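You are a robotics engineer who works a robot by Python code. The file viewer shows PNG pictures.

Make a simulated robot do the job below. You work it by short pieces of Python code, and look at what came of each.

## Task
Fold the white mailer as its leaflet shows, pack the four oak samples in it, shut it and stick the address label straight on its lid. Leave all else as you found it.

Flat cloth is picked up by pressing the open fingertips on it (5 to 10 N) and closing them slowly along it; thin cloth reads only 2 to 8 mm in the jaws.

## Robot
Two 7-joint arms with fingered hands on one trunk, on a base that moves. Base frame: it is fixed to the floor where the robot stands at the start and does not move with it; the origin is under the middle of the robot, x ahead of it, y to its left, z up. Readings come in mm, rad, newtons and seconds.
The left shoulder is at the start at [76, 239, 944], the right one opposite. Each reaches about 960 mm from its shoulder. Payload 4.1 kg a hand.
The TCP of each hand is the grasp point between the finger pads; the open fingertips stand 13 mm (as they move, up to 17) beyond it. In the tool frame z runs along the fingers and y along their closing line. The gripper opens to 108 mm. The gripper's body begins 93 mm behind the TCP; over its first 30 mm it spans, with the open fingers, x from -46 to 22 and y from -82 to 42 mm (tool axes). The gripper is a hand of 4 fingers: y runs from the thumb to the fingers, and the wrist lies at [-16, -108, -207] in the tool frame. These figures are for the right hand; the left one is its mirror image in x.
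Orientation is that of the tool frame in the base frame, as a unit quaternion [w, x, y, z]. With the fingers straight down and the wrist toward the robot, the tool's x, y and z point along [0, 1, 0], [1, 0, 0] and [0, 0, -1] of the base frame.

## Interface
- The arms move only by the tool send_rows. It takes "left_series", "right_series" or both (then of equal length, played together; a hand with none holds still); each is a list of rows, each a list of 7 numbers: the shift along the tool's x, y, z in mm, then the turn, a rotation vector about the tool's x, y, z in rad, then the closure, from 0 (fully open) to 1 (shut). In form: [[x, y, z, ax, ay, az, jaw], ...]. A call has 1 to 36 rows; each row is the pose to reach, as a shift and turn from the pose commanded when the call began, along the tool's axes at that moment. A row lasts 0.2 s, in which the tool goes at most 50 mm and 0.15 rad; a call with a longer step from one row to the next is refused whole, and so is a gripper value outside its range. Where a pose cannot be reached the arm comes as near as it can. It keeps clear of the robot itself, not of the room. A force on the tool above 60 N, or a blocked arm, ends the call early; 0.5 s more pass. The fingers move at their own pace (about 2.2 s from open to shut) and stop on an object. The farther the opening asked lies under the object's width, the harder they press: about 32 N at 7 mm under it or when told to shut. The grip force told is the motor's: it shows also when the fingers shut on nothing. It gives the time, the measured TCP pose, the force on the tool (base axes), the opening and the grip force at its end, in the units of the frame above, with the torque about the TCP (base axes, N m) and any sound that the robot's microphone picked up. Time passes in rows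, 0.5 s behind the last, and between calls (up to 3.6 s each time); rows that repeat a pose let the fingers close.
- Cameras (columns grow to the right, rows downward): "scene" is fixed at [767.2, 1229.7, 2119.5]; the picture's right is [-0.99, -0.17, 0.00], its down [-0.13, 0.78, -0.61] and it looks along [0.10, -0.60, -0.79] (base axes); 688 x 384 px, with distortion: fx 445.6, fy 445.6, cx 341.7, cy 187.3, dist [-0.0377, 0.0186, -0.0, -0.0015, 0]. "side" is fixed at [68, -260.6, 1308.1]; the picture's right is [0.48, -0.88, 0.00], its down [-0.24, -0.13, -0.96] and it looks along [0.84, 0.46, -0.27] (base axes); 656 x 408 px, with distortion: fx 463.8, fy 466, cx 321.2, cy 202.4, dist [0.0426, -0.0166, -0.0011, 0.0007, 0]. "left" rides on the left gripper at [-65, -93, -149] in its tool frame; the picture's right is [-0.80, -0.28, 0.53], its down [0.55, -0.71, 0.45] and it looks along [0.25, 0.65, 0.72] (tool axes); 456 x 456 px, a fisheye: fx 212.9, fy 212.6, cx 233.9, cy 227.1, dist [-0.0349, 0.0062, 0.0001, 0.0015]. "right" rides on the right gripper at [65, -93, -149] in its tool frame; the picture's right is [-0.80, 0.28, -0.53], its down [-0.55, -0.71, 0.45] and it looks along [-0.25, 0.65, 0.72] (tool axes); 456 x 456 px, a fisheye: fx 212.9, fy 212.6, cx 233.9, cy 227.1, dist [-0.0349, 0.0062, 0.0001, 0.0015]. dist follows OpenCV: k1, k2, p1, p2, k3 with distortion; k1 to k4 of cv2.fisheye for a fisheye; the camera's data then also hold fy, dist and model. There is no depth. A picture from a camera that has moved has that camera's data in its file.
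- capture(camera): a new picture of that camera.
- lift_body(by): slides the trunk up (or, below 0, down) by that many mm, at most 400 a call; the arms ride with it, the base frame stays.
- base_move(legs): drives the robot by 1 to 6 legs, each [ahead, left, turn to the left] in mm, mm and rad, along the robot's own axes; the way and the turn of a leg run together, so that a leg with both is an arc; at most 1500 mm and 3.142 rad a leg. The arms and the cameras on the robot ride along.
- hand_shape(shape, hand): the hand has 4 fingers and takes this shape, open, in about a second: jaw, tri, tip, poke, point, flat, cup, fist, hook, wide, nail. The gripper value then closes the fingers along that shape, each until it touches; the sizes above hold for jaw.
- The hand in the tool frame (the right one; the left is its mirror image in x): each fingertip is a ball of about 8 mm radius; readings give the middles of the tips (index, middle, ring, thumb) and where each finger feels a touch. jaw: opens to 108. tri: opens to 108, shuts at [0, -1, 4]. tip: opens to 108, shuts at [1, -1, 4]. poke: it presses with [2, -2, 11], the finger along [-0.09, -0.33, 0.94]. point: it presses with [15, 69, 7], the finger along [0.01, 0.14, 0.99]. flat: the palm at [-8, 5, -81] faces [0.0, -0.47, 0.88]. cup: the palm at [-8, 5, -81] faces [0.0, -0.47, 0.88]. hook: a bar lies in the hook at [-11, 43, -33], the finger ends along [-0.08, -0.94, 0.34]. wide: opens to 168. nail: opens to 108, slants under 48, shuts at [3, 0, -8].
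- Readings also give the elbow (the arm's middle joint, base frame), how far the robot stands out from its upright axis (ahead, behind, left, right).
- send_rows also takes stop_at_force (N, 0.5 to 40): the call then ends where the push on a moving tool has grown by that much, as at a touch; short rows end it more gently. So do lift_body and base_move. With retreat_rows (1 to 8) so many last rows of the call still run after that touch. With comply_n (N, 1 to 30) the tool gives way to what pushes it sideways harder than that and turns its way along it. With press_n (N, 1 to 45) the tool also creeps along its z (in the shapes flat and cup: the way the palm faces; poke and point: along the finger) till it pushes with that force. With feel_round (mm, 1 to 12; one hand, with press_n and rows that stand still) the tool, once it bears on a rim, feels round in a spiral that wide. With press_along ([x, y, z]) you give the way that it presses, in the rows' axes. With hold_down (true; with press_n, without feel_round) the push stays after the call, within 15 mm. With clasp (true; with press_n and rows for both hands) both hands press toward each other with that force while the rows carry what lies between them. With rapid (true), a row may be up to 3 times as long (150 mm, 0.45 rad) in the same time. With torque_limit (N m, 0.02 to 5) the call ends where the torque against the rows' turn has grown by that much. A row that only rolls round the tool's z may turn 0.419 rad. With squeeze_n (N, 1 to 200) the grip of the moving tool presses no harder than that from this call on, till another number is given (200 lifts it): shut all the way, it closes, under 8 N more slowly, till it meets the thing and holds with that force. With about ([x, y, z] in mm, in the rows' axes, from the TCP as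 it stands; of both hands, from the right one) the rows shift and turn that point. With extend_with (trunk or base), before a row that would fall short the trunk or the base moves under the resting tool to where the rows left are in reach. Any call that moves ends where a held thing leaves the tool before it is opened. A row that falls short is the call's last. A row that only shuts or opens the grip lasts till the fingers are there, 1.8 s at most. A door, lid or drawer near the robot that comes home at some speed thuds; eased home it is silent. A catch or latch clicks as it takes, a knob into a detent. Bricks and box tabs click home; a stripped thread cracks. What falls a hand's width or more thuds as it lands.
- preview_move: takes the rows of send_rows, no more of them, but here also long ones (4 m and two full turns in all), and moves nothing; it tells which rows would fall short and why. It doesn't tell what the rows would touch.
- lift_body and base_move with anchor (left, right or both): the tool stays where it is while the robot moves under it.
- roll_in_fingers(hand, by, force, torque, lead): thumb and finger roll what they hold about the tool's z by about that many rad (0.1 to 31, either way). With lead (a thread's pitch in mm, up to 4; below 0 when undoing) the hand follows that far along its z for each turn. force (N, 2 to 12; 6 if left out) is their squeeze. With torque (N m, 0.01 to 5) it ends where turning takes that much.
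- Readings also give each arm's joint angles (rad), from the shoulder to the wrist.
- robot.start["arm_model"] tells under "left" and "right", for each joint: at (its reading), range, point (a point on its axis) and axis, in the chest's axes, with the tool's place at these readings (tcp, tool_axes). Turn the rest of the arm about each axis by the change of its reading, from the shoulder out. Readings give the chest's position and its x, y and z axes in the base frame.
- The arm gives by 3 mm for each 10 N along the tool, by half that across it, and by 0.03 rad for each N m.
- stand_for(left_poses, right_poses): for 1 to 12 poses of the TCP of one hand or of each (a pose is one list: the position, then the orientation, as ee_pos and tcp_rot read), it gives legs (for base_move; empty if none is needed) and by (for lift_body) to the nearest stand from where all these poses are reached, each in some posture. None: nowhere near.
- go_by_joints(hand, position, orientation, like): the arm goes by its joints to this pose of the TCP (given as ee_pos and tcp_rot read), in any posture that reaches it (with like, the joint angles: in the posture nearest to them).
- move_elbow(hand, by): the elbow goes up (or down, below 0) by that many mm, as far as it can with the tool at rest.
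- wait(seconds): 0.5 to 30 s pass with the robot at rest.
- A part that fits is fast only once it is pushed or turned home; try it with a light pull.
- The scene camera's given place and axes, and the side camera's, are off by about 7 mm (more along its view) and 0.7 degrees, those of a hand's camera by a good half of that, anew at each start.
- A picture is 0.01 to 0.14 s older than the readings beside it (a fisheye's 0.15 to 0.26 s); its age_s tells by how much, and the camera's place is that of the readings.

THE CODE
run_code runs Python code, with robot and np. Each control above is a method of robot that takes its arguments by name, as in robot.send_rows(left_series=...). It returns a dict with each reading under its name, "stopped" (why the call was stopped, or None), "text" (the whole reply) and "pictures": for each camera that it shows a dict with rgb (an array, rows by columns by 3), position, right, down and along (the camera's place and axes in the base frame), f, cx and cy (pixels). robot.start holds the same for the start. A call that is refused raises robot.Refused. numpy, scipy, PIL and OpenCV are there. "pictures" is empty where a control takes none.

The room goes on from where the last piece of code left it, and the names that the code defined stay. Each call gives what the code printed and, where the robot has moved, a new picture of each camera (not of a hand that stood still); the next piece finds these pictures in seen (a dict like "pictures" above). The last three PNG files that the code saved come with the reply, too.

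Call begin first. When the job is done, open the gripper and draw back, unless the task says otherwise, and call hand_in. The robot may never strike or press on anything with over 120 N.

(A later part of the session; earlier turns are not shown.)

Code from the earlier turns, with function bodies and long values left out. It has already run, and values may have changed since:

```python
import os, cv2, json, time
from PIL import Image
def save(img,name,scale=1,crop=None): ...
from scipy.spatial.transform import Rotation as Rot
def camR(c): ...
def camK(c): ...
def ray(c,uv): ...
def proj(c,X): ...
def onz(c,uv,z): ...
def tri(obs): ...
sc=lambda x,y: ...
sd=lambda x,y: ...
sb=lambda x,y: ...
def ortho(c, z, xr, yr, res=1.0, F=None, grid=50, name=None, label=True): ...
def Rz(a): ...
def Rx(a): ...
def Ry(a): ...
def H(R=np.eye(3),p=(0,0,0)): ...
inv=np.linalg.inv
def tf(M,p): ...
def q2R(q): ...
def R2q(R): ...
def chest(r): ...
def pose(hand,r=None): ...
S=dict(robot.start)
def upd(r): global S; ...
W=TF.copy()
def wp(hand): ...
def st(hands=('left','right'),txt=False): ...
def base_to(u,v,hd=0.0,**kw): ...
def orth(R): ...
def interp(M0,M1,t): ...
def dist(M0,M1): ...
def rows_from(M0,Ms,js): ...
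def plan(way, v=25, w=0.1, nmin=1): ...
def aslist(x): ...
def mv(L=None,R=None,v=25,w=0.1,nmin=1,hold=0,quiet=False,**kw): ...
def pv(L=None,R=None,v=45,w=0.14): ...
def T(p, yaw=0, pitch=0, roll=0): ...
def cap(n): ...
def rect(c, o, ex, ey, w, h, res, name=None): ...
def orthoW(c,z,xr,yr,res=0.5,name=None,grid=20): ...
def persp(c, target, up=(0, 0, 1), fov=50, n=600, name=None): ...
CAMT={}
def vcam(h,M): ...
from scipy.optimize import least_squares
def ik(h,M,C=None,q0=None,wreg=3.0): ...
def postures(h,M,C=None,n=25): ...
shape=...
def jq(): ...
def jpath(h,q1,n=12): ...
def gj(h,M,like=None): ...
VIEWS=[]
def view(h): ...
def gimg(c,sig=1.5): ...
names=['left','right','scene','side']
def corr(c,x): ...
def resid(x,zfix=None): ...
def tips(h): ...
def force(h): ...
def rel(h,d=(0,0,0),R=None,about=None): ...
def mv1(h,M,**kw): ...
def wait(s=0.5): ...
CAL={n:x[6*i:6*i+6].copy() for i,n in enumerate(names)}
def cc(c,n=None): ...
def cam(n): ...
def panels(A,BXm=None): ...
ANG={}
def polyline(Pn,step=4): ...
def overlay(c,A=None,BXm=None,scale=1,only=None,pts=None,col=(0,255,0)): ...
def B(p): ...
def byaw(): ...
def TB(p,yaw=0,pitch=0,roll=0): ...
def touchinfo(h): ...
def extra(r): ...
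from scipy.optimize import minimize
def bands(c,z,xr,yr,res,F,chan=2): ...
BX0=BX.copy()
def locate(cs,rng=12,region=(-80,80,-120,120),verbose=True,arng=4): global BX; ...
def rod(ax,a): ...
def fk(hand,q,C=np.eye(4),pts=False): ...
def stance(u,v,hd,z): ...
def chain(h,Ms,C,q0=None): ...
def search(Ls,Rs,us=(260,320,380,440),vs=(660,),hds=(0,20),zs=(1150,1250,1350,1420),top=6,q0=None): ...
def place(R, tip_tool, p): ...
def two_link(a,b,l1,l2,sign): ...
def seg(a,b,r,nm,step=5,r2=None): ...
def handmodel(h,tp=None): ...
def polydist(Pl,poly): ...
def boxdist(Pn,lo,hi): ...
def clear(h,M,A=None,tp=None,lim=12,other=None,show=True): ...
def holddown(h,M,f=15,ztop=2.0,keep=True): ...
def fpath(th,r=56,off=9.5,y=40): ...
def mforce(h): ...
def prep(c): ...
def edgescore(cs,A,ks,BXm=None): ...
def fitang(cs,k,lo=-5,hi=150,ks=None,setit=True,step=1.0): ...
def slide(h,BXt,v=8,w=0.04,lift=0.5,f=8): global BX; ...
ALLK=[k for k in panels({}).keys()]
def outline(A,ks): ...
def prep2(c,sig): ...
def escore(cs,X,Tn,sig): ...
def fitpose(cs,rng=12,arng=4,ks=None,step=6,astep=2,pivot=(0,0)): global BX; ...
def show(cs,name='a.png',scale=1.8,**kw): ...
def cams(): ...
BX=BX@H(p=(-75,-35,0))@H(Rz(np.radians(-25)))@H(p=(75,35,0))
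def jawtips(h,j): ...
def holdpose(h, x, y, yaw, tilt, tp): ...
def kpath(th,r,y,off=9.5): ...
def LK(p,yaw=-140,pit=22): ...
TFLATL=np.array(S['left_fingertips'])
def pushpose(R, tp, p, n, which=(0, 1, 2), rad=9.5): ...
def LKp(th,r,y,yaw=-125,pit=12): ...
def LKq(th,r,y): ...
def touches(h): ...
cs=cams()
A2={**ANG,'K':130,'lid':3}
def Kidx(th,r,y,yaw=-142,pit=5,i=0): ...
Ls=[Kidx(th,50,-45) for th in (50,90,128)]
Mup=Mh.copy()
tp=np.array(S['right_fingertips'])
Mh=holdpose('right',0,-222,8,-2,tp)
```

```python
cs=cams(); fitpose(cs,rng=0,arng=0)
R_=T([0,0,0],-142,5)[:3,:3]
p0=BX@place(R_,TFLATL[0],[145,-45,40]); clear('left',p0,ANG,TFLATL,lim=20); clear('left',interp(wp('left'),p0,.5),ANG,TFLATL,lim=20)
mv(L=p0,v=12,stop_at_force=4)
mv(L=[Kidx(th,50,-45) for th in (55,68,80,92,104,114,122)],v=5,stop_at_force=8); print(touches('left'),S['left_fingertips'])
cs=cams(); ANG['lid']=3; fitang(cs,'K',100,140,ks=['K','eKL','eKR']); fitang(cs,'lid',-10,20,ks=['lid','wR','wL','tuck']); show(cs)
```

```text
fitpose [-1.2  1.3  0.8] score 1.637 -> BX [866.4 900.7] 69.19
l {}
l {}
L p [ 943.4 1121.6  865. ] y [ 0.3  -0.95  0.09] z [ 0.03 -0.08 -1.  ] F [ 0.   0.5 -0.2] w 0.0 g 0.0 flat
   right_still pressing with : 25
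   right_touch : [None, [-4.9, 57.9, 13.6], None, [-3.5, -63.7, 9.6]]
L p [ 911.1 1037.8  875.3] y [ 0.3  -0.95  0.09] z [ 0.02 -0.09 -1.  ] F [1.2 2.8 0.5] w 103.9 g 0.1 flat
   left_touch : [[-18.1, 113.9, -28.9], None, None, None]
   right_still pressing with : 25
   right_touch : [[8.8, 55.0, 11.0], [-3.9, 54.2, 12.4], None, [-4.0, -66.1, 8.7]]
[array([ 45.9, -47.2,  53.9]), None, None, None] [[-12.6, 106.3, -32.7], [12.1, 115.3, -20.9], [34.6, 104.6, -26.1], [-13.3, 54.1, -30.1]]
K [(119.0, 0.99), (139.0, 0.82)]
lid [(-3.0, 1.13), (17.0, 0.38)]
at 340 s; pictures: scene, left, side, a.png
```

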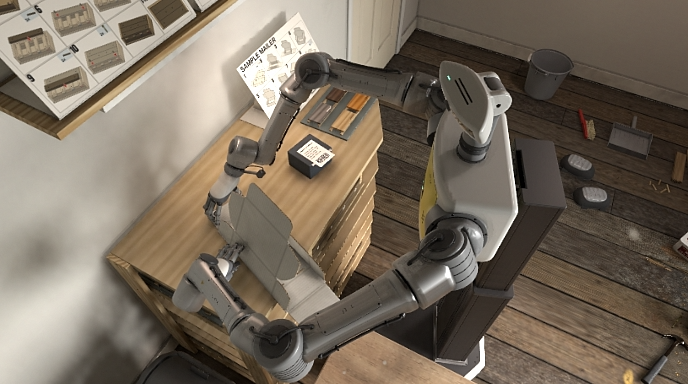

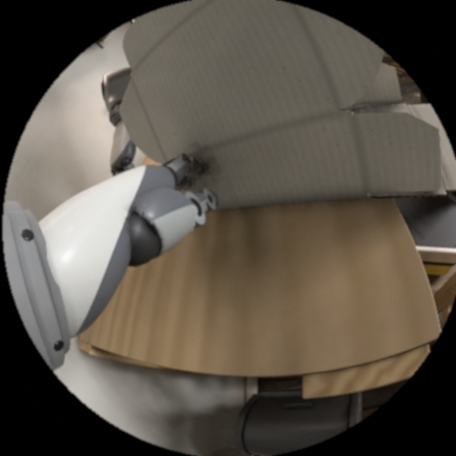

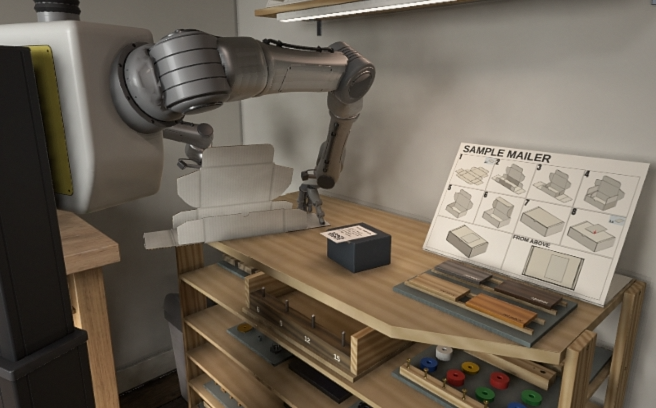

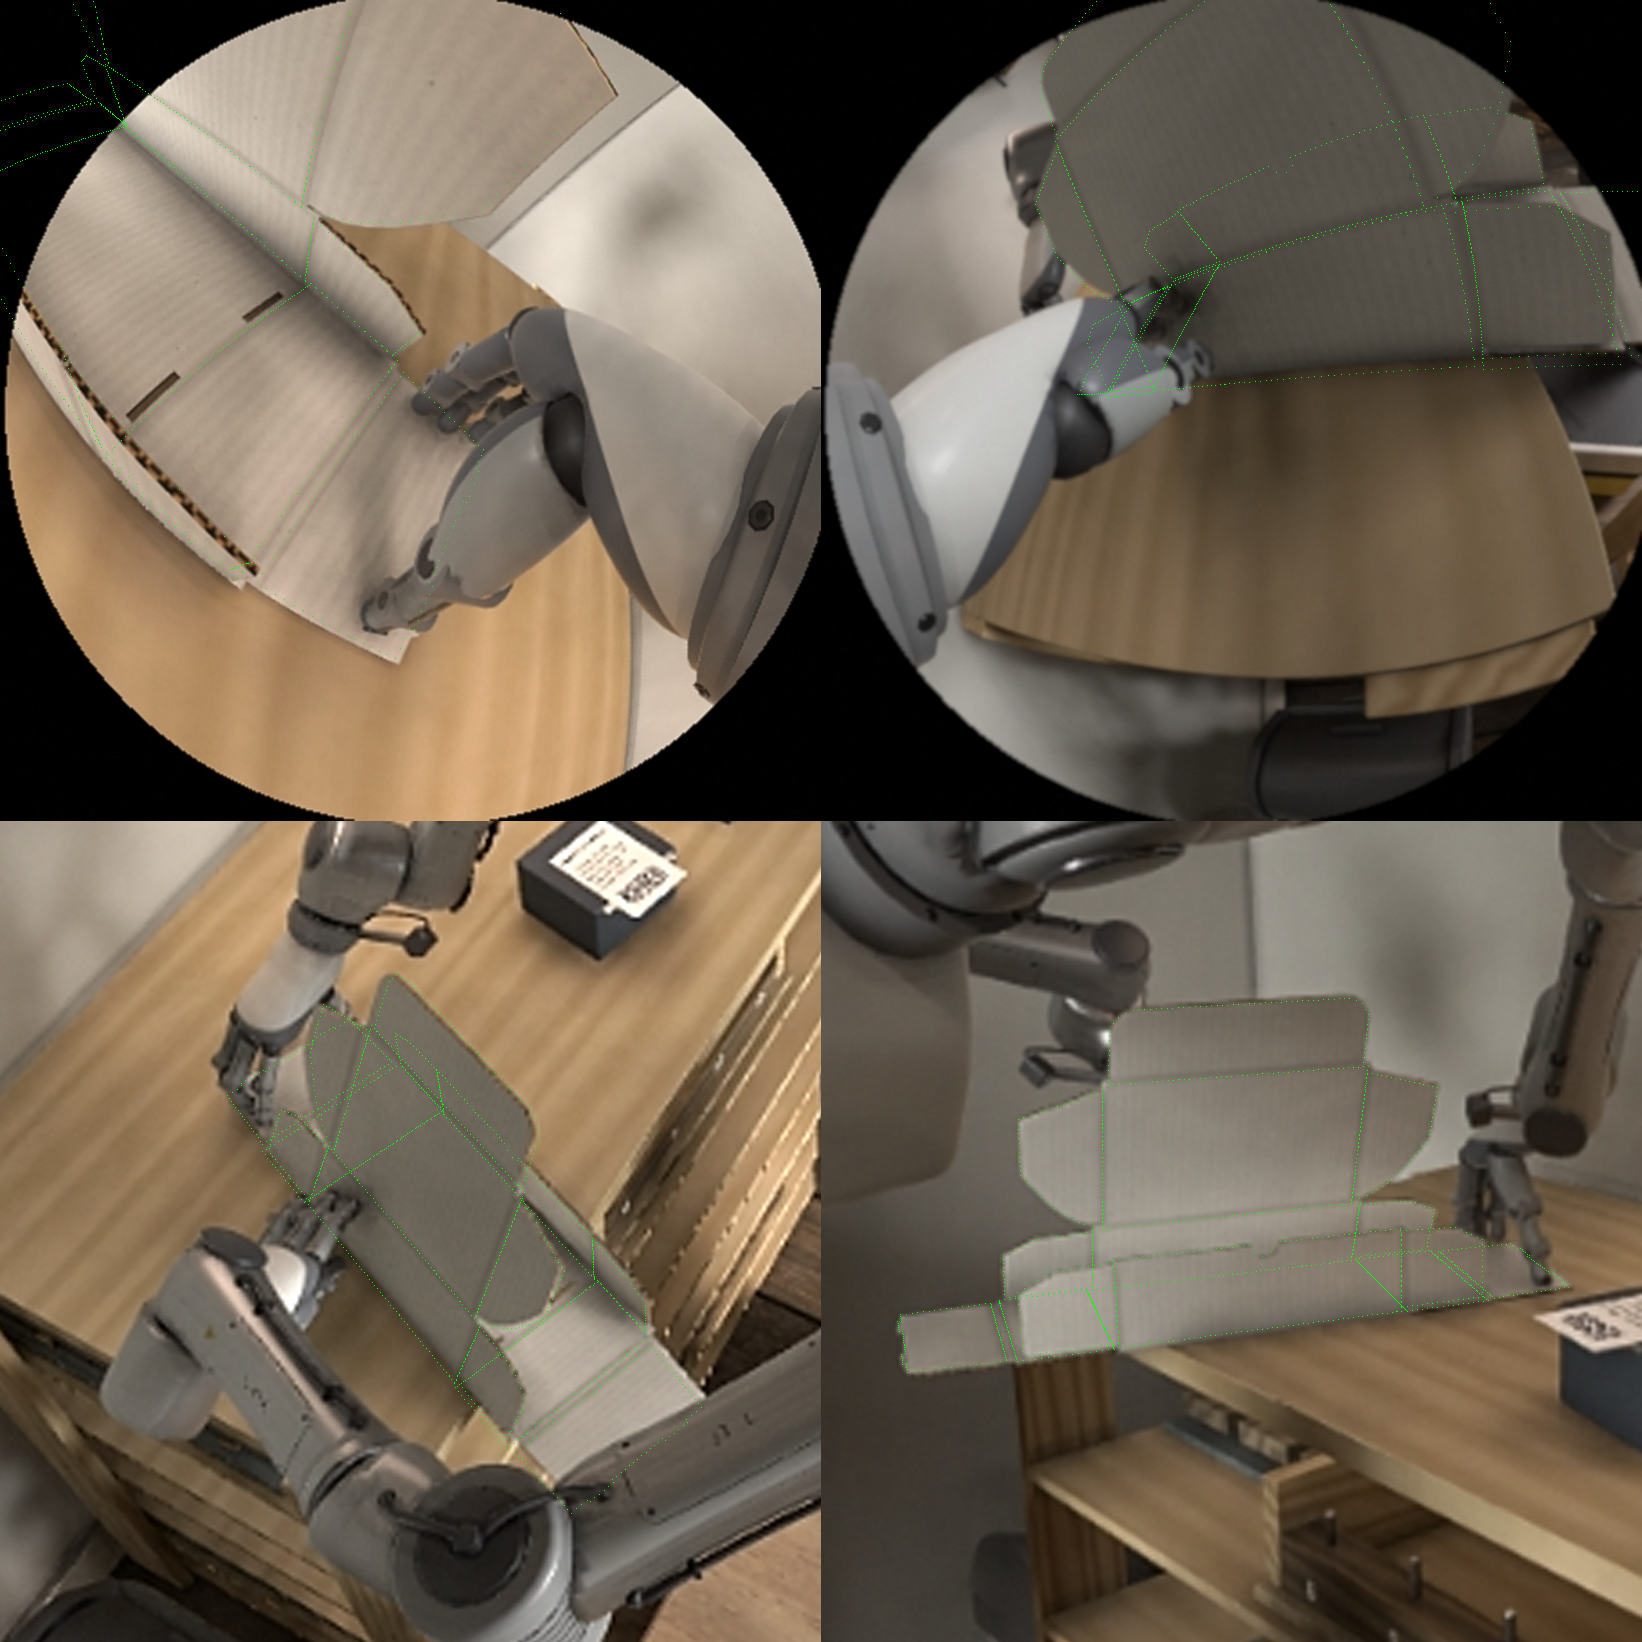

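```python
def fitall(cs,keys=(),pose_=True,ks=None,sigs=(1.5,0),verbose=True):
    global BX
    if not isinstance(cs,list): cs=[cs]
    keys=list(keys); npz=3 if pose_ else 0
    def mk(p):
        A={**ANG,**{k:ANG.get(k,0)+p[npz+i] for i,k in enumerate(keys)}}
        Bm=BX@H(Rz(np.radians(p[2]/2)),(p[0],p[1],0)) if pose_ else BX
        return A,Bm
    def f(p,sig):
        A,Bm=mk(p); X,Tn=outline(A,ks or ALLK); M=W@Bm; return -escore(cs,tf(M,X),tf(M,Tn),sig)
    p=np.zeros(npz+len(keys))
    for sig in sigs:
        r=minimize(f,p,args=(sig,),method='Nelder-Mead',options=dict(xatol=.15,fatol=3e-4,maxfev=500,initial_simplex=p+np.r_[np.zeros((1,len(p))),np.eye(len(p))*(3 if sig else 1.2)])); p=r.x
    A,BX=mk(p); ANG.update({k:round(float(A[k]),1) for k in keys})
    if verbose: print('fit score',round(-r.fun,3),'BX',BX[:2,3].round(1),round(byaw(),2),{k:ANG[k] for k in keys})
ANG.update(K=116,lid=1); fitall(cs,['K','lid','F'])
d=127-ANG['K']; print(d)
M=wp('left'); ax=BX[:3,1]; hp=B([73.5,0,1]); tip=tips('left')[0]
way=[H(p=Rot.from_rotvec(-ax*np.radians(t)).apply(tip-hp)+hp-tip)@M for t in(d/2,d)]
mv(L=way,v=4,stop_at_force=8); print(touches('left'))
ANG['K']=126; cs=cams(); fitall(cs,['K','lid'])
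mv(L=[Kidx(th,52,-45) for th in (115,100,85)]+[p0],v=6,quiet=True); wait(1)
cs=cams(); ANG['lid']=0; fitang(cs,'K',75,105); fitall(cs,['K','lid','F']); show(cs)
```

```text
fit score 1.211 BX [864.4 897.5] 69.52 {'K': 117.5, 'lid': -2.1, 'F': 88.7}
9.5
L p [ 907.3 1029.5  873.4] y [ 0.3  -0.95  0.1 ] z [ 0.02 -0.1  -1.  ] F [0.8 3.2 1.2] w 0.0 g 0.0 flat
   left_touch : [[-17.0, 114.1, -28.3], None, None, None]
   right_still pressing with : 25
   right_touch : [[9.1, 55.4, 12.1], [-4.6, 54.7, 11.7], None, [-4.3, -66.0, 8.7]]
[array([ 41.1, -49. ,  51.9]), None, None, None]
fit score 1.241 BX [867.2 894.8] 70.0 {'K': 126.4, 'lid': -1.9}
K [(80.0, 1.4)]
fit score 1.477 BX [867.  895.6] 69.77 {'K': 88.1, 'lid': -8.7, 'F': 91.0}
at 347 s; pictures: scene, left, side, a.png
```

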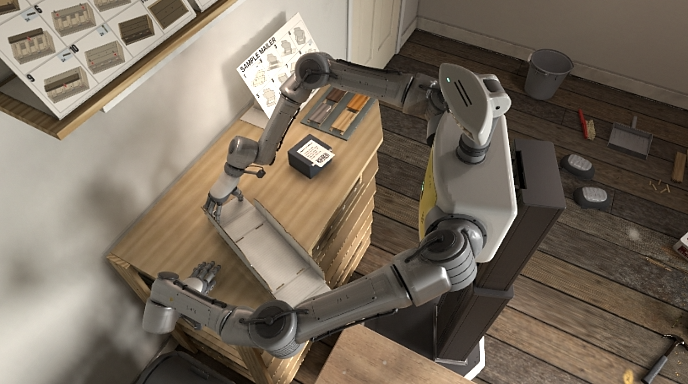

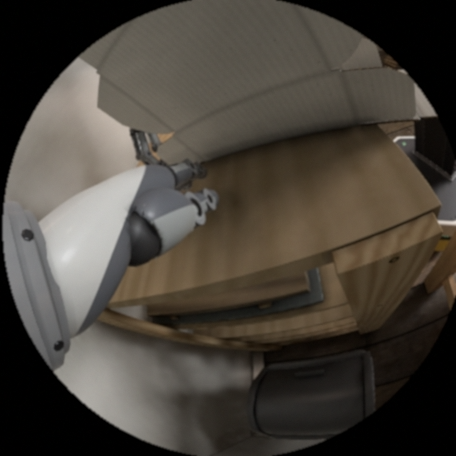

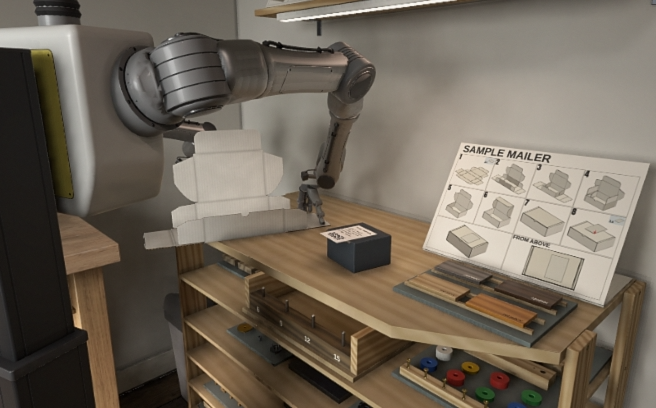

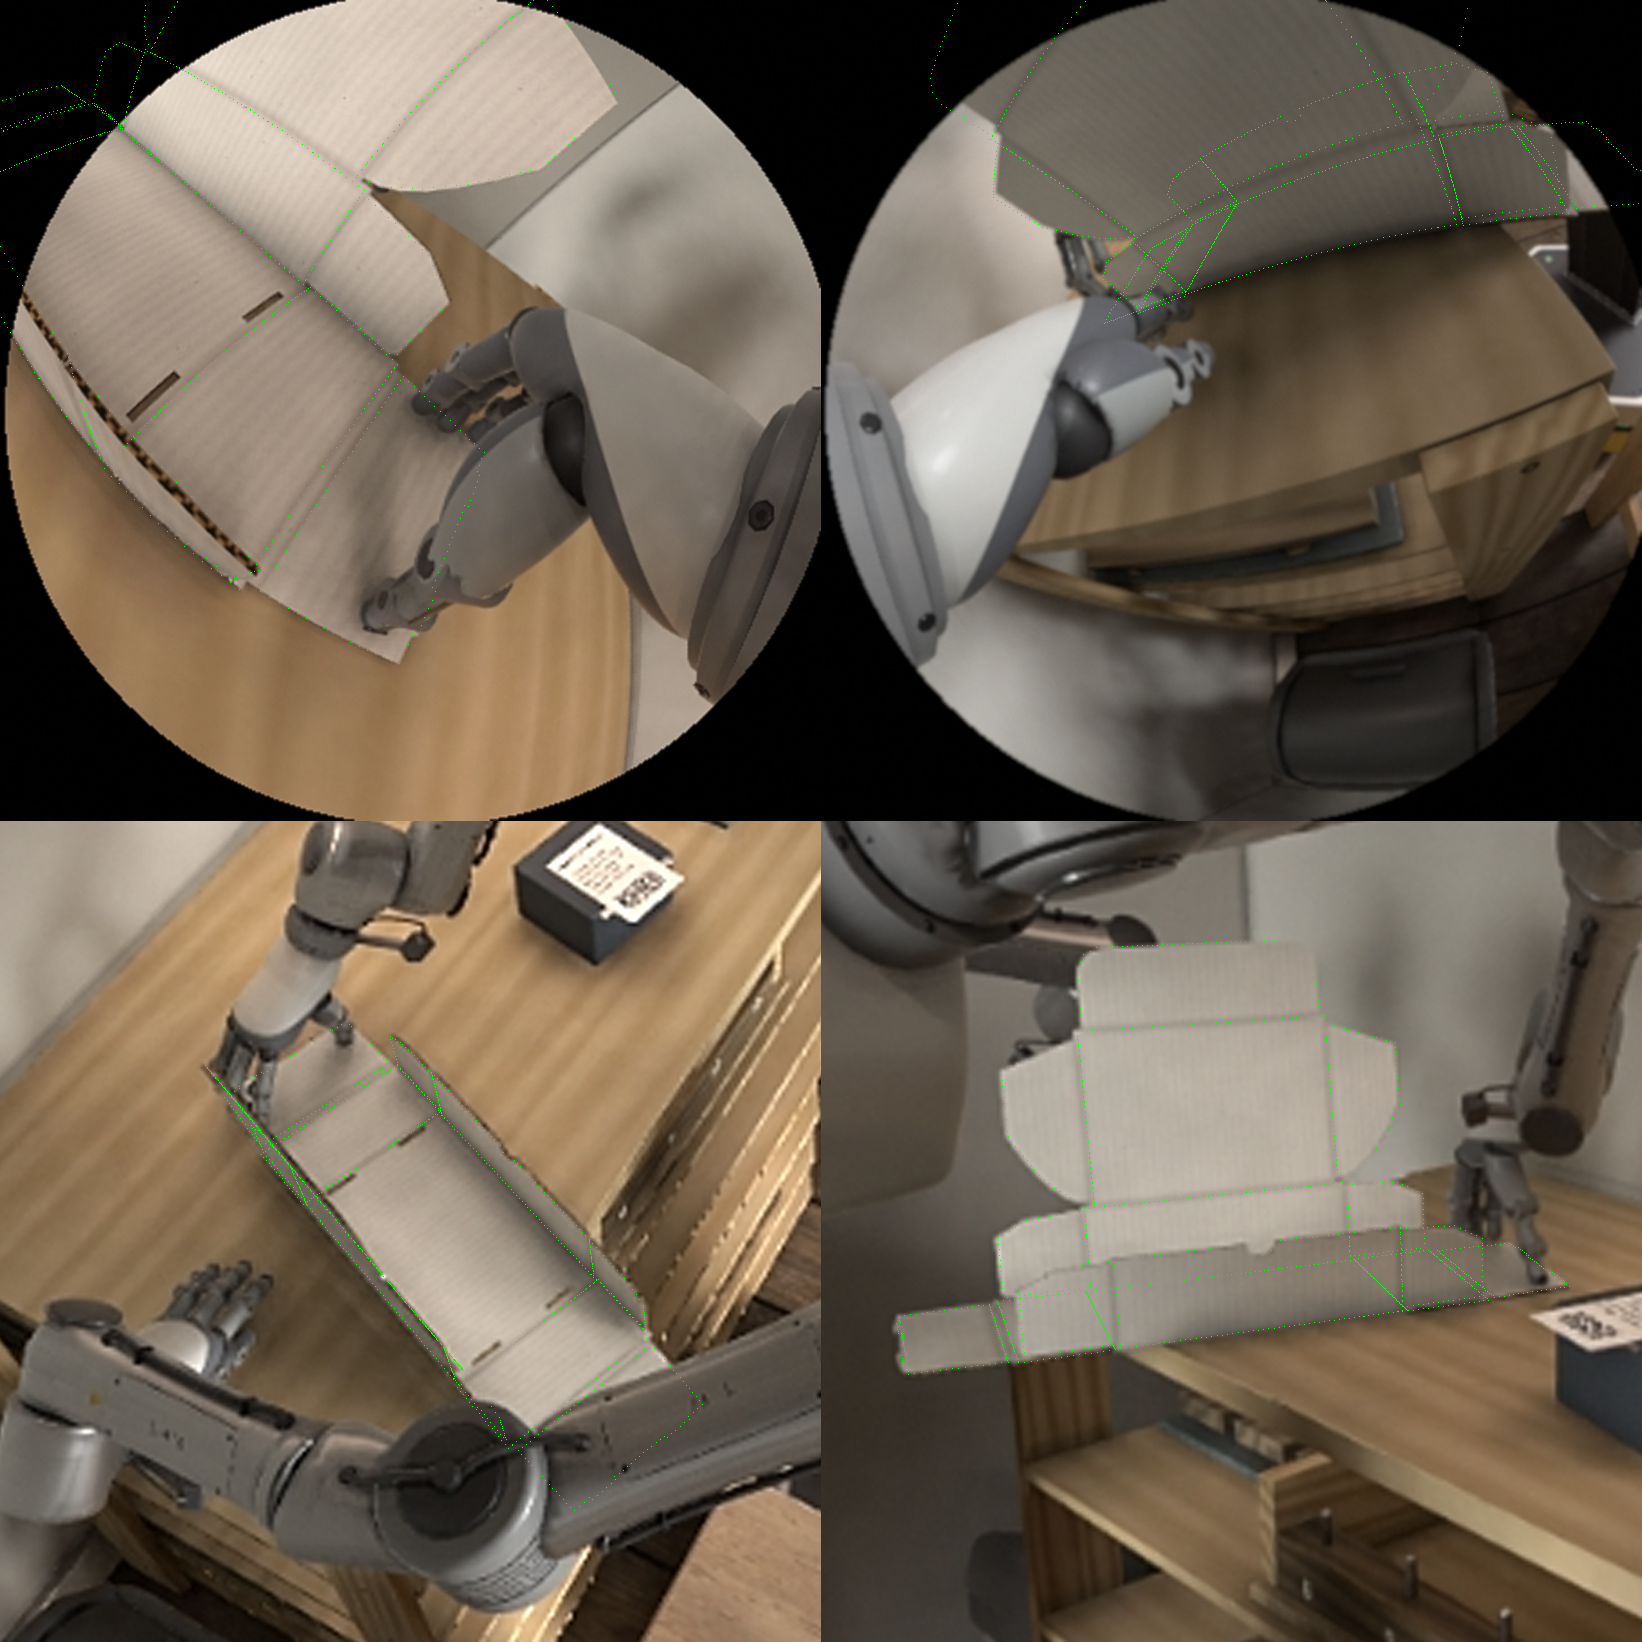

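```python
keep=(BX.copy(),dict(ANG))
for c in cs:
    BX=keep[0].copy(); ANG.update(keep[1]); print(c['name']); fitall([c],['K','lid'],sigs=(1.0,0))
BX=keep[0].copy(); ANG.update(keep[1])
v=persp(cs[0],B([73,-130,60]),fov=75,n=800); v2=persp(cs[1],B([73,60,60]),fov=80,n=800)
Image.fromarray(np.hstack([overlay(v),overlay(v2)])).save('a.png')
```

```text
right
fit score 0.265 BX [868.1 896.5] 69.41 {'K': 86.4, 'lid': -7.7}
left
fit score 0.217 BX [860.9 895.4] 69.15 {'K': 82.6, 'lid': 0.6}
scene
fit score 0.641 BX [862.7 895.2] 69.6 {'K': 85.9, 'lid': -6.3}
side
fit score 0.453 BX [868.8 900.6] 69.24 {'K': 98.7, 'lid': -22.9}
at 347 s; pictures: a.png
```

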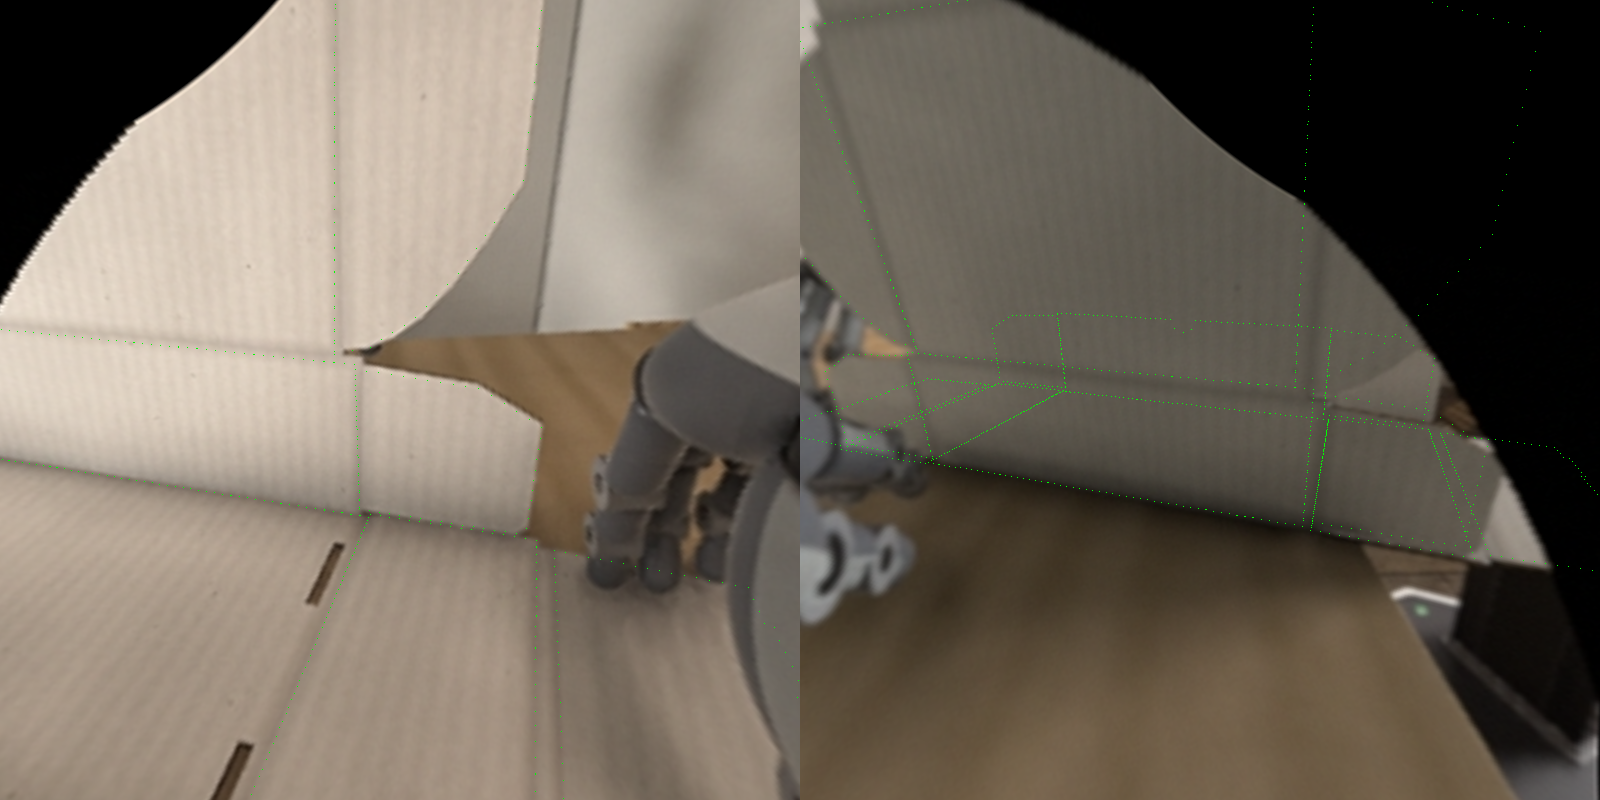

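```python
def tipview(c0,h,tp,cal,crop,k=8):
    c=corr(dict(c0),cal); Cm=H(camR(c0),c0['position'])@inv(CAMT[h]); X=tf(Cm,tp); uv=proj(c,X); d=np.linalg.norm(X-c['position'],axis=1)
    x0,y0,x1,y1=crop; im=cv2.resize(np.ascontiguousarray(c0['rgb'][y0:y1,x0:x1]),None,fx=k,fy=k,interpolation=cv2.INTER_CUBIC)
    im=np.clip(255*(im/255.)**0.7,0,255).astype(np.uint8)
    for p,dd in zip(uv,d): cv2.circle(im,(int((p[0]-x0+.5)*k),int((p[1]-y0+.5)*k)),int(8*213/dd*k),(255,0,0),1)
    print(uv.round(1)); return im
tR=np.array(robot.start['right_fingertips']); tL=np.array(robot.start['left_fingertips'])
a=tipview(VIEWS[6],'right',tR,CAL['right'],(215,190,305,260)); b=tipview(VIEWS[6],'right',tR,CAL['right'],(180,300,270,370))
c0=robot.start['pictures']['left']
a2=tipview(c0,'left',tL,CAL['left'],(160,180,250,250)); b2=tipview(c0,'left',tL,CAL['left'],(195,300,285,370))
Image.fromarray(np.vstack([np.hstack([a,b]),np.hstack([a2,b2])])).save('a.png')
```

```text
[[235.7 220.3]
 [250.7 230. ]
 [265.5 237.5]
 [207.9 345. ]]
[[235.7 220.3]
 [250.7 230. ]
 [265.5 237.5]
 [207.9 345. ]]
[[221.8 215.9]
 [207.4 226.2]
 [192.  233.2]
 [243.7 339.4]]
[[221.8 215.9]
 [207.4 226.2]
 [192.  233.2]
 [243.7 339.4]]
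at 347 s; pictures: a.png
```

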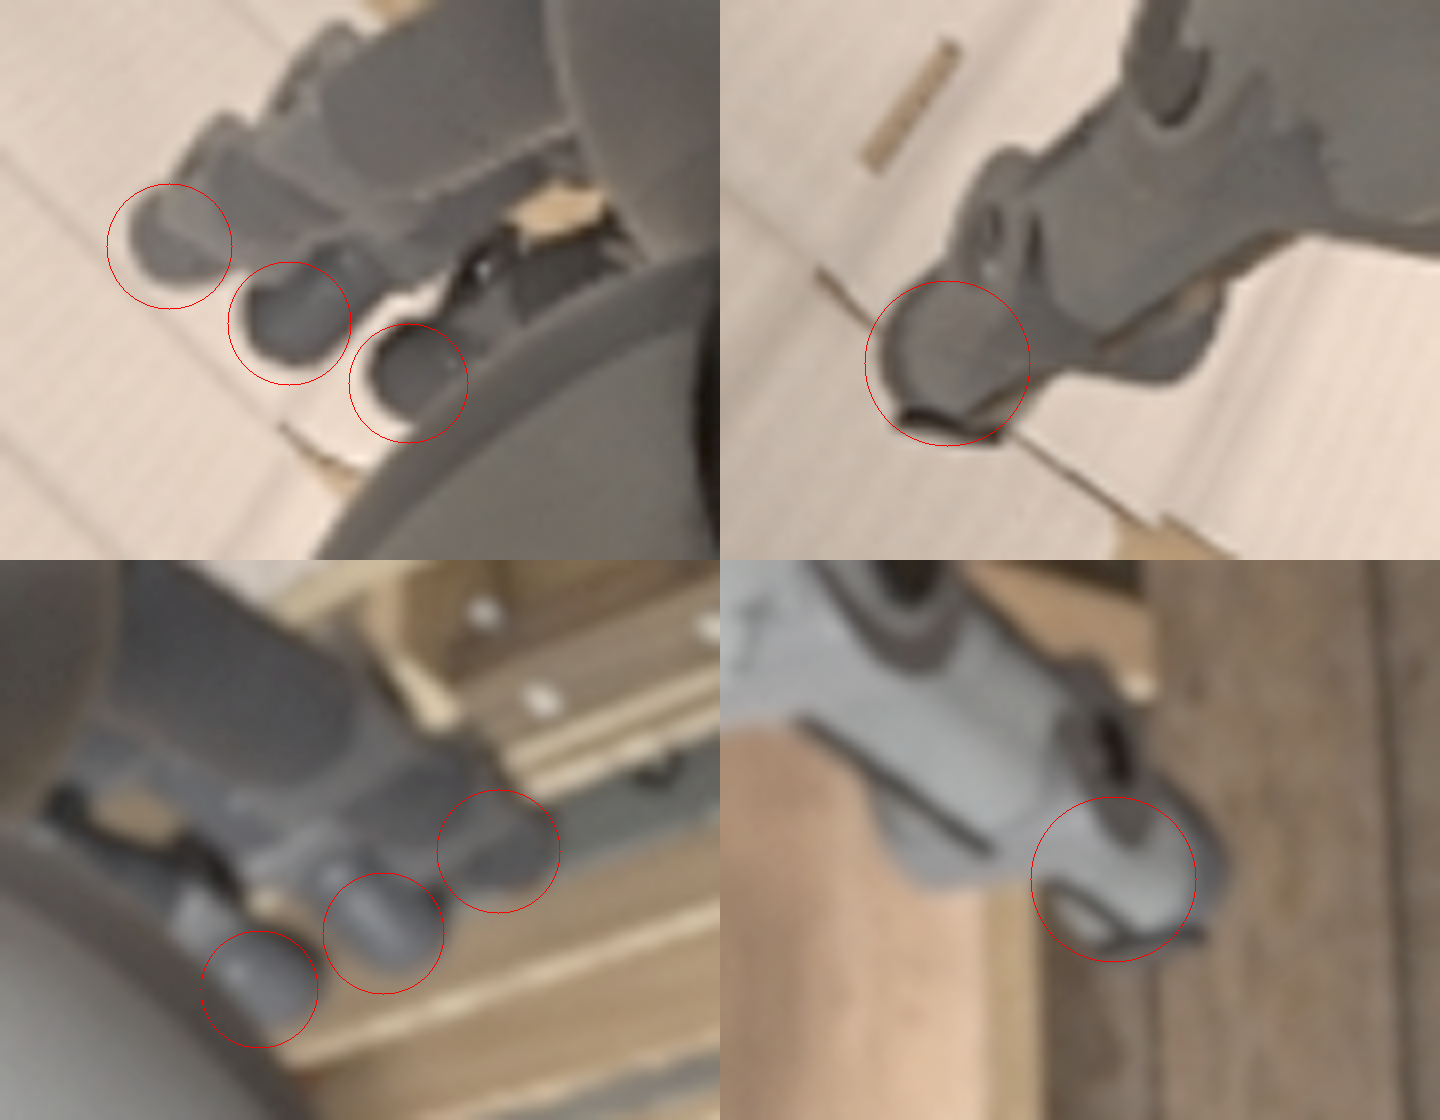

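```python
CREASE={'base':None}
def free_outline(A,ks,step=7):
    Pp=panels(A,np.eye(4)); X=[];Tn=[];own=[]
    for k in ks:
        M,poly=Pp[k]
        if k=='base': continue
        for i in range(len(poly)):
            a,b=poly[i],poly[(i+1)%len(poly)]
            if abs(a[0])<1e-6 and abs(b[0])<1e-6: continue
            if k in('K','lid'): continue
            if k=='F' and abs(a[1])==112 and abs(b[1])==112 and a[1]==b[1]: continue
            if k[0] in 'os' and a[0]==b[0]: continue
            L=np.linalg.norm(b-a)
            if L<9: continue
            n=max(1,int(L/step)); p=a+(b-a)*((np.arange(n)+.5)/n)[:,None]
            X.append(tf(M,p)); Tn.append(tf(M,p+(b-a)/L)); own+=[k]*n
    return np.vstack(X),np.vstack(Tn),np.array(own)
def visible(c,X,own,A,Bm):
    o=tf(inv(W@Bm),c['position']); ok=np.ones(len(X),bool)
    for k,(M,poly) in panels(A,np.eye(4)).items():
        Mi=inv(M); a=tf(Mi,o); b=tf(Mi,X); t=a[2]/(a[2]-b[:,2]+1e-12); p=a+(b-a)*t[:,None]
        hit=(t>0)&((1-t)*np.linalg.norm(b-a,axis=1)>3)&(t<1)&(own!=k)
        if hit.any(): hit[hit]=polydist(p[hit]*[1,1,0],poly)<1.5
        ok&=~hit
    return ok
def matches(c,A,Bm,ks=None,sr=4,thr=0.035):
    X,Tn,own=free_outline(A,ks or ALLK); M=W@Bm; uv=proj(c,tf(M,X)); d=proj(c,tf(M,Tn))-uv; d/=np.linalg.norm(d,axis=1)[:,None]+1e-9; n=np.c_[-d[:,1],d[:,0]]
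    hh,ww=c['rgb'].shape[:2]; ok=visible(c,X,own,A,Bm)&(uv[:,0]>7)&(uv[:,0]<ww-8)&(uv[:,1]>7)&(uv[:,1]<hh-8)
    if c['model']=='fisheye': ok&=np.hypot(uv[:,0]-c['cx'],uv[:,1]-c['cy'])<218
    g=cv2.GaussianBlur(np.sqrt(c['rgb'].astype(np.float32)/255),(0,0),0.7); ss=np.arange(-sr-1,sr+1.01,0.5); prof=0
    for tt in(-1.5,0,1.5):
        q=(uv[:,None]+n[:,None]*ss[None,:,None]+d[:,None]*tt).astype(np.float32); prof=prof+cv2.remap(g,q[...,0],q[...,1],cv2.INTER_LINEAR)/3
    gr=np.linalg.norm(prof[:,2:]-prof[:,:-2],axis=2); s2=ss[1:-1]; j=gr[:,1:-1].argmax(1)+1; I=np.arange(len(j))
    a,b,e=gr[I,j-1],gr[I,j],gr[I,j+1]; off=s2[j]+0.5*np.clip(0.5*(a-e)/(a-2*b+e-1e-9),-1,1)
    ok&=(b>thr)&(b>=a)&(b>=e)&(prof.max((1,2))>0.6)
    return np.where(ok)[0],(uv+n*off[:,None])[ok],n[ok]
def uncorr(c):
    c=dict(c); x=CAL[c['name']]; R=camR(c)@Rot.from_rotvec(x[3:6]).as_matrix().T; c['position']=c['position']-R@x[:3]; c.update(right=R[:,0],down=R[:,1],along=R[:,2]); return c
STATES=[dict(views=VIEWS,BX=BX0.copy(),A={},keys=[]),dict(views=[uncorr(c) for c in cs],BX=BX.copy(),A={**ANG,'K':86,'lid':-5},keys=['F','K','lid','tuck','oL'])]
TIPOBS={'right':(tR,np.array([[237.1,219.0],[251.6,229.1],[266.7,236.1],[208.4,344.6]])),'left':(tL,np.array([[223.0,214.6],[209.1,224.2],[193.9,231.4],[248.5,337.8]]))}
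def calibrate(iters=4):
    for it in range(iters):
        obs=[[matches(cc(c),s['A'],s['BX'],sr=5 if it<2 else 3) for c in s['views']] for s in STATES]
        def unpack(x):
            i=24; out=[]
            for s in STATES:
                p=x[i:i+3]; A={**s['A'],**{k:s['A'].get(k,0)+x[i+3+j] for j,k in enumerate(s['keys'])}}; i+=3+len(s['keys'])
                out.append((s['BX']@H(Rz(np.radians(p[2])),(p[0],p[1],0)),A))
            return out
        def res(x):
            r=[]
            for s,ob,(Bm,A) in zip(STATES,obs,unpack(x)):
                X=tf(W@Bm,free_outline(A,ALLK)[0])
                for c,(i,uv,n) in zip(s['views'],ob):
                    r.append(((proj(corr(c,x[6*names.index(c['name']):][:6]),X[i])-uv)*n).sum(1)/0.7)
            for h,(tp,uv) in TIPOBS.items():
                c0=robot.start['pictures'][h]; Xt=tf(pose(h,robot.start),tp); e=(proj(corr(c0,x[6*names.index(h):][:6]),Xt)-uv).ravel()/0.7; r+= [e]*6
            r.append(x[:24]/np.r_[[4]*3,[.007]*3,[4]*3,[.007]*3,[7]*3,[.012]*3,[7]*3,[.012]*3]*1.0); r.append(x[24:]/20)
            return np.concatenate(r)
        x0=np.r_[np.concatenate([CAL[n] for n in names]),np.zeros(sum(3+len(s['keys']) for s in STATES))]
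        sol=least_squares(res,x0,loss='cauchy',x_scale='jac',max_nfev=15)
        for i,n in enumerate(names): CAL[n]=sol.x[6*i:6*i+6].copy()
        for s,(Bm,A) in zip(STATES,unpack(sol.x)): s['BX'],s['A']=Bm,A
        print(it,np.median(np.abs(sol.fun))*0.7,[[len(o[0]) for o in ob] for ob in obs])
    print(sol.x[:24].reshape(4,6))
    for s in STATES: print(s['BX'][:2,3],np.degrees(np.arctan2(s['BX'][1,0],s['BX'][0,0])),{k:round(s['A'][k],1) for k in s['keys']})
CAL0={k:v.copy() for k,v in CAL.items()}
t0=time.time(); calibrate(); print(time.time()-t0)
BX=STATES[-1]['BX'].copy(); ANG.update(STATES[-1]['A']); cs=[cc(c) for c in STATES[-1]['views']]; show(cs)
```

```text
0 0.3884319915087915 [[219, 310, 207, 259, 245, 209, 264, 329, 268], [109, 61, 252, 244]]
1 0.4002412164926856 [[219, 318, 215, 258, 244, 211, 263, 329, 268], [105, 66, 264, 249]]
2 0.36244153535983376 [[213, 306, 218, 257, 242, 208, 255, 329, 269], [107, 56, 259, 250]]
3 0.3685731402830332 [[214, 306, 218, 257, 242, 208, 255, 329, 265], [107, 53, 260, 249]]
[[ 4.118  0.492  9.753 -0.009  0.002  0.001]
 [ 3.737 -0.527 10.065 -0.002  0.002 -0.002]
 [ 8.969  6.551  8.688  0.001 -0.001 -0.004]
 [-0.892  3.478 13.495  0.005  0.     0.001]]
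[891.145 880.295] 3.8831486049926593 {}
[866.112 896.482] 69.4235038239538 {'F': np.float64(90.0), 'K': np.float64(87.1), 'lid': np.float64(-7.1), 'tuck': np.float64(3.6), 'oL': np.float64(0.0)}
15.698425531387329
at 347 s; pictures: a.png
```

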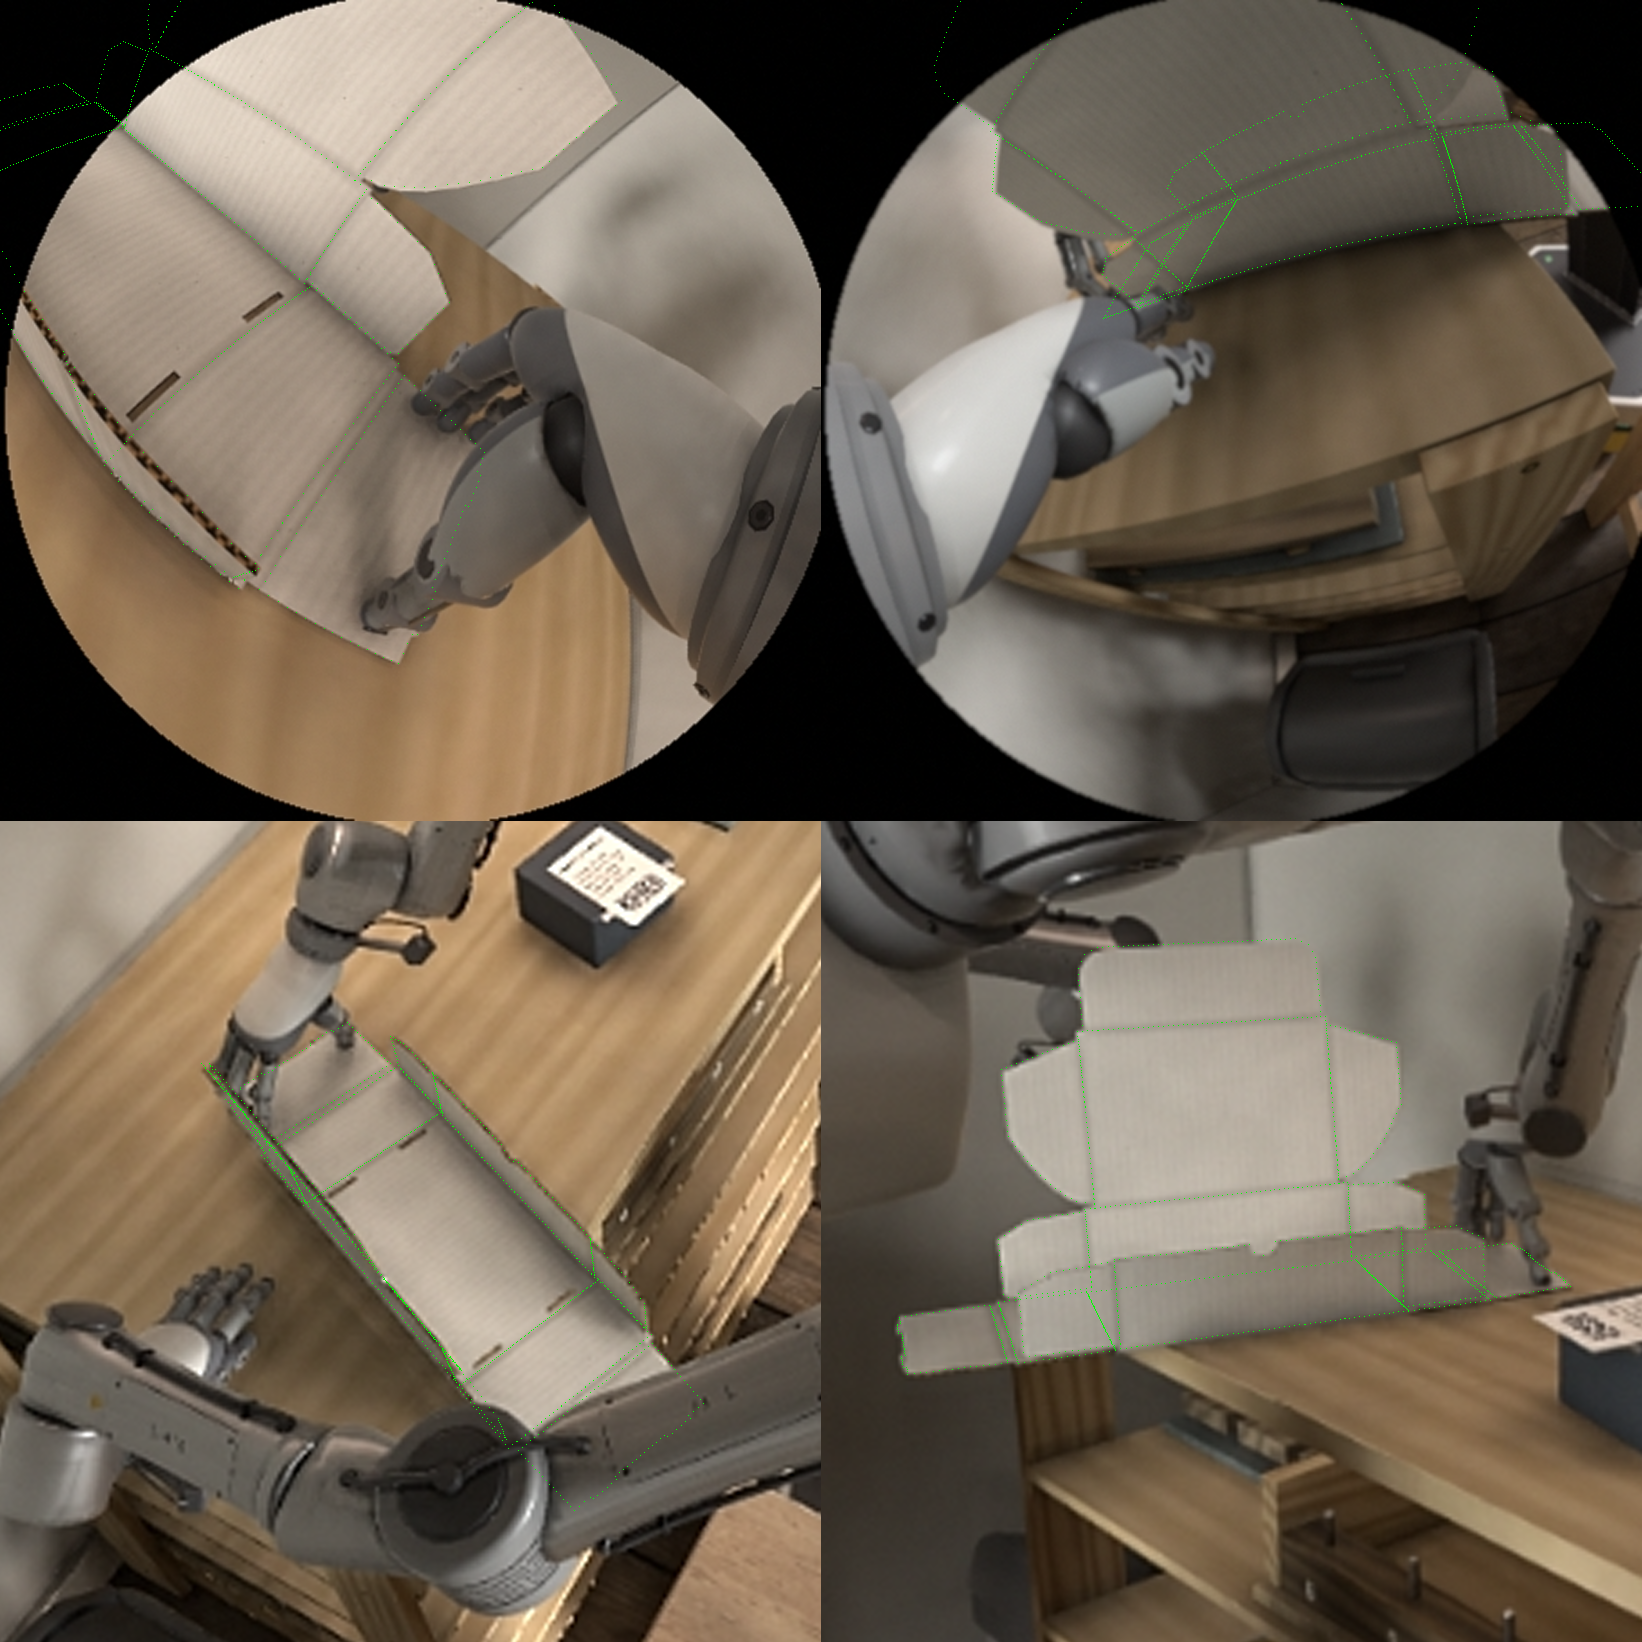

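```python
def refine(cs,keys=(),pose_=True,ks=None,iters=3,verbose=True):
    global BX
    keys=list(keys); ks=ks or ALLK
    for it in range(iters):
        obs=[matches(c,ANG,BX,ks,sr=5 if it<iters-1 else 3) for c in cs]
        def un(x): return (BX@H(Rz(np.radians(x[2])),(x[0],x[1],0)) if pose_ else BX),{**ANG,**{k:ANG.get(k,0)+x[3+j] for j,k in enumerate(keys)}}
        def res(x):
            Bm,A=un(x); X=tf(W@Bm,free_outline(A,ks)[0])
            return np.concatenate([((proj(c,X[i])-uv)*n).sum(1)/0.7 for c,(i,uv,n) in zip(cs,obs) if len(i)]+[x/8])
        sol=least_squares(res,np.zeros(3+len(keys)),loss='cauchy',max_nfev=15); BX,A=un(sol.x); ANG.update({k:round(float(A[k]),1) for k in keys})
    if verbose: print('refine med',round(np.median(np.abs(sol.fun))*0.7,2),[len(o[0]) for o in obs],'BX',BX[:2,3].round(1),round(byaw(),2),{k:ANG[k] for k in keys})
ANG={k:round(float(v),1) for k,v in ANG.items()}; ANG['tuck']=0
mv(L=[Kidx(th,50,-45) for th in (80,92,104,114,122,128,133)],v=5,stop_at_force=8); print(touches('left'))
ANG.update(K=129,lid=0); cs=cams(); fitall(cs,['K','lid'],sigs=(1.5,)); refine(cs,['K','lid'])
```

```text
L p [ 906.5 1027.5  870.5] y [ 0.3  -0.95  0.09] z [ 0.03 -0.09 -1.  ] F [0.5 2.8 0.8] w 0.0 g 0.1 flat
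   left_touch : [[-18.2, 112.7, -27.6], None, None, None]
   right_still pressing with : 25
   right_touch : [[9.6, 55.7, 11.9], [-4.4, 55.2, 11.0], None, [-3.1, -65.7, 9.6]]
[array([ 39.2, -45. ,  47.4]), None, None, None]
fit score 1.002 BX [866.9 896.3] 69.33 {'K': 130.6, 'lid': -1.0}
refine med 0.52 [90, 66, 190, 249] BX [866.5 896.8] 69.33 {'K': 131.0, 'lid': -1.8}
at 352 s; pictures: scene, left, side
```

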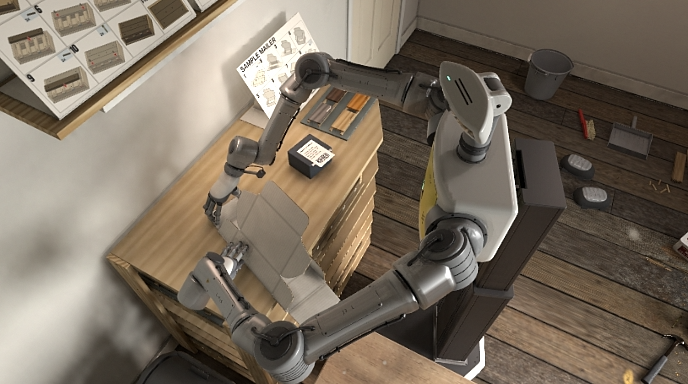

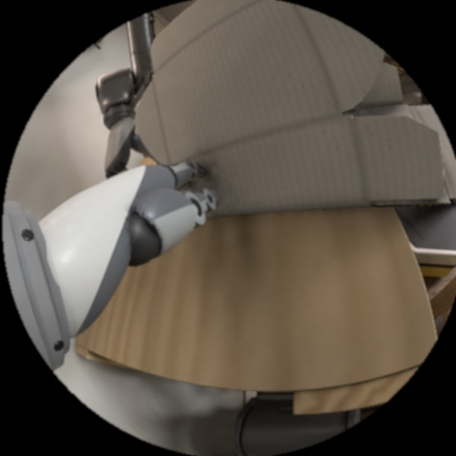

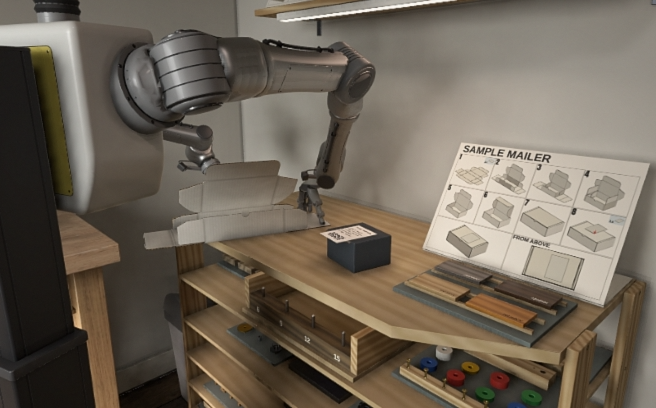

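```python
mv(L=[Kidx(th,52,-45) for th in (125,115,105,95,85)],v=3,quiet=True)
mv(L=BX@place(R_,TFLATL[0],[150,20,60]),v=10,quiet=True)
mv(L=BX@place(T([0,0,0],-115,15)[:3,:3],TFLATL[0],[165,200,90]),v=20,quiet=True)
shape('left','point'); wait(3); TPL=np.array(S['left_fingertips']); print(TPL); jq()
ANG.update(K=90,lid=-6); cs=cams(); fitall(cs,['K','lid'],sigs=(1.5,)); refine(cs,['K','lid','F'])
show(cs); save(cs[0],'b.png',3,(130,0,400,160))
```

```text
[[-15.9  66.8  -0.6]
 [ 10.8  -7.7 -60.9]
 [ 27.2 -10.5 -67.6]
 [-10.2  34.7 -28.9]]
left [ 0.62  1.53 -1.07  1.81  2.55 -0.6  -1.48] elbow [ 310. 1283. 1274.]
right [ 1.56  0.59 -2.31  1.34  0.89  0.11  0.96] elbow [ 892.  506. 1304.]
chest [ 348.  651. 1279.]
fit score 1.267 BX [865.7 896.6] 69.47 {'K': 92.6, 'lid': 1.1}
refine med 0.61 [101, 232, 286, 242] BX [865.8 896.3] 69.55 {'K': 92.7, 'lid': 0.8, 'F': 88.7}
at 365 s; pictures: scene, left, side, a.png, b.png
```

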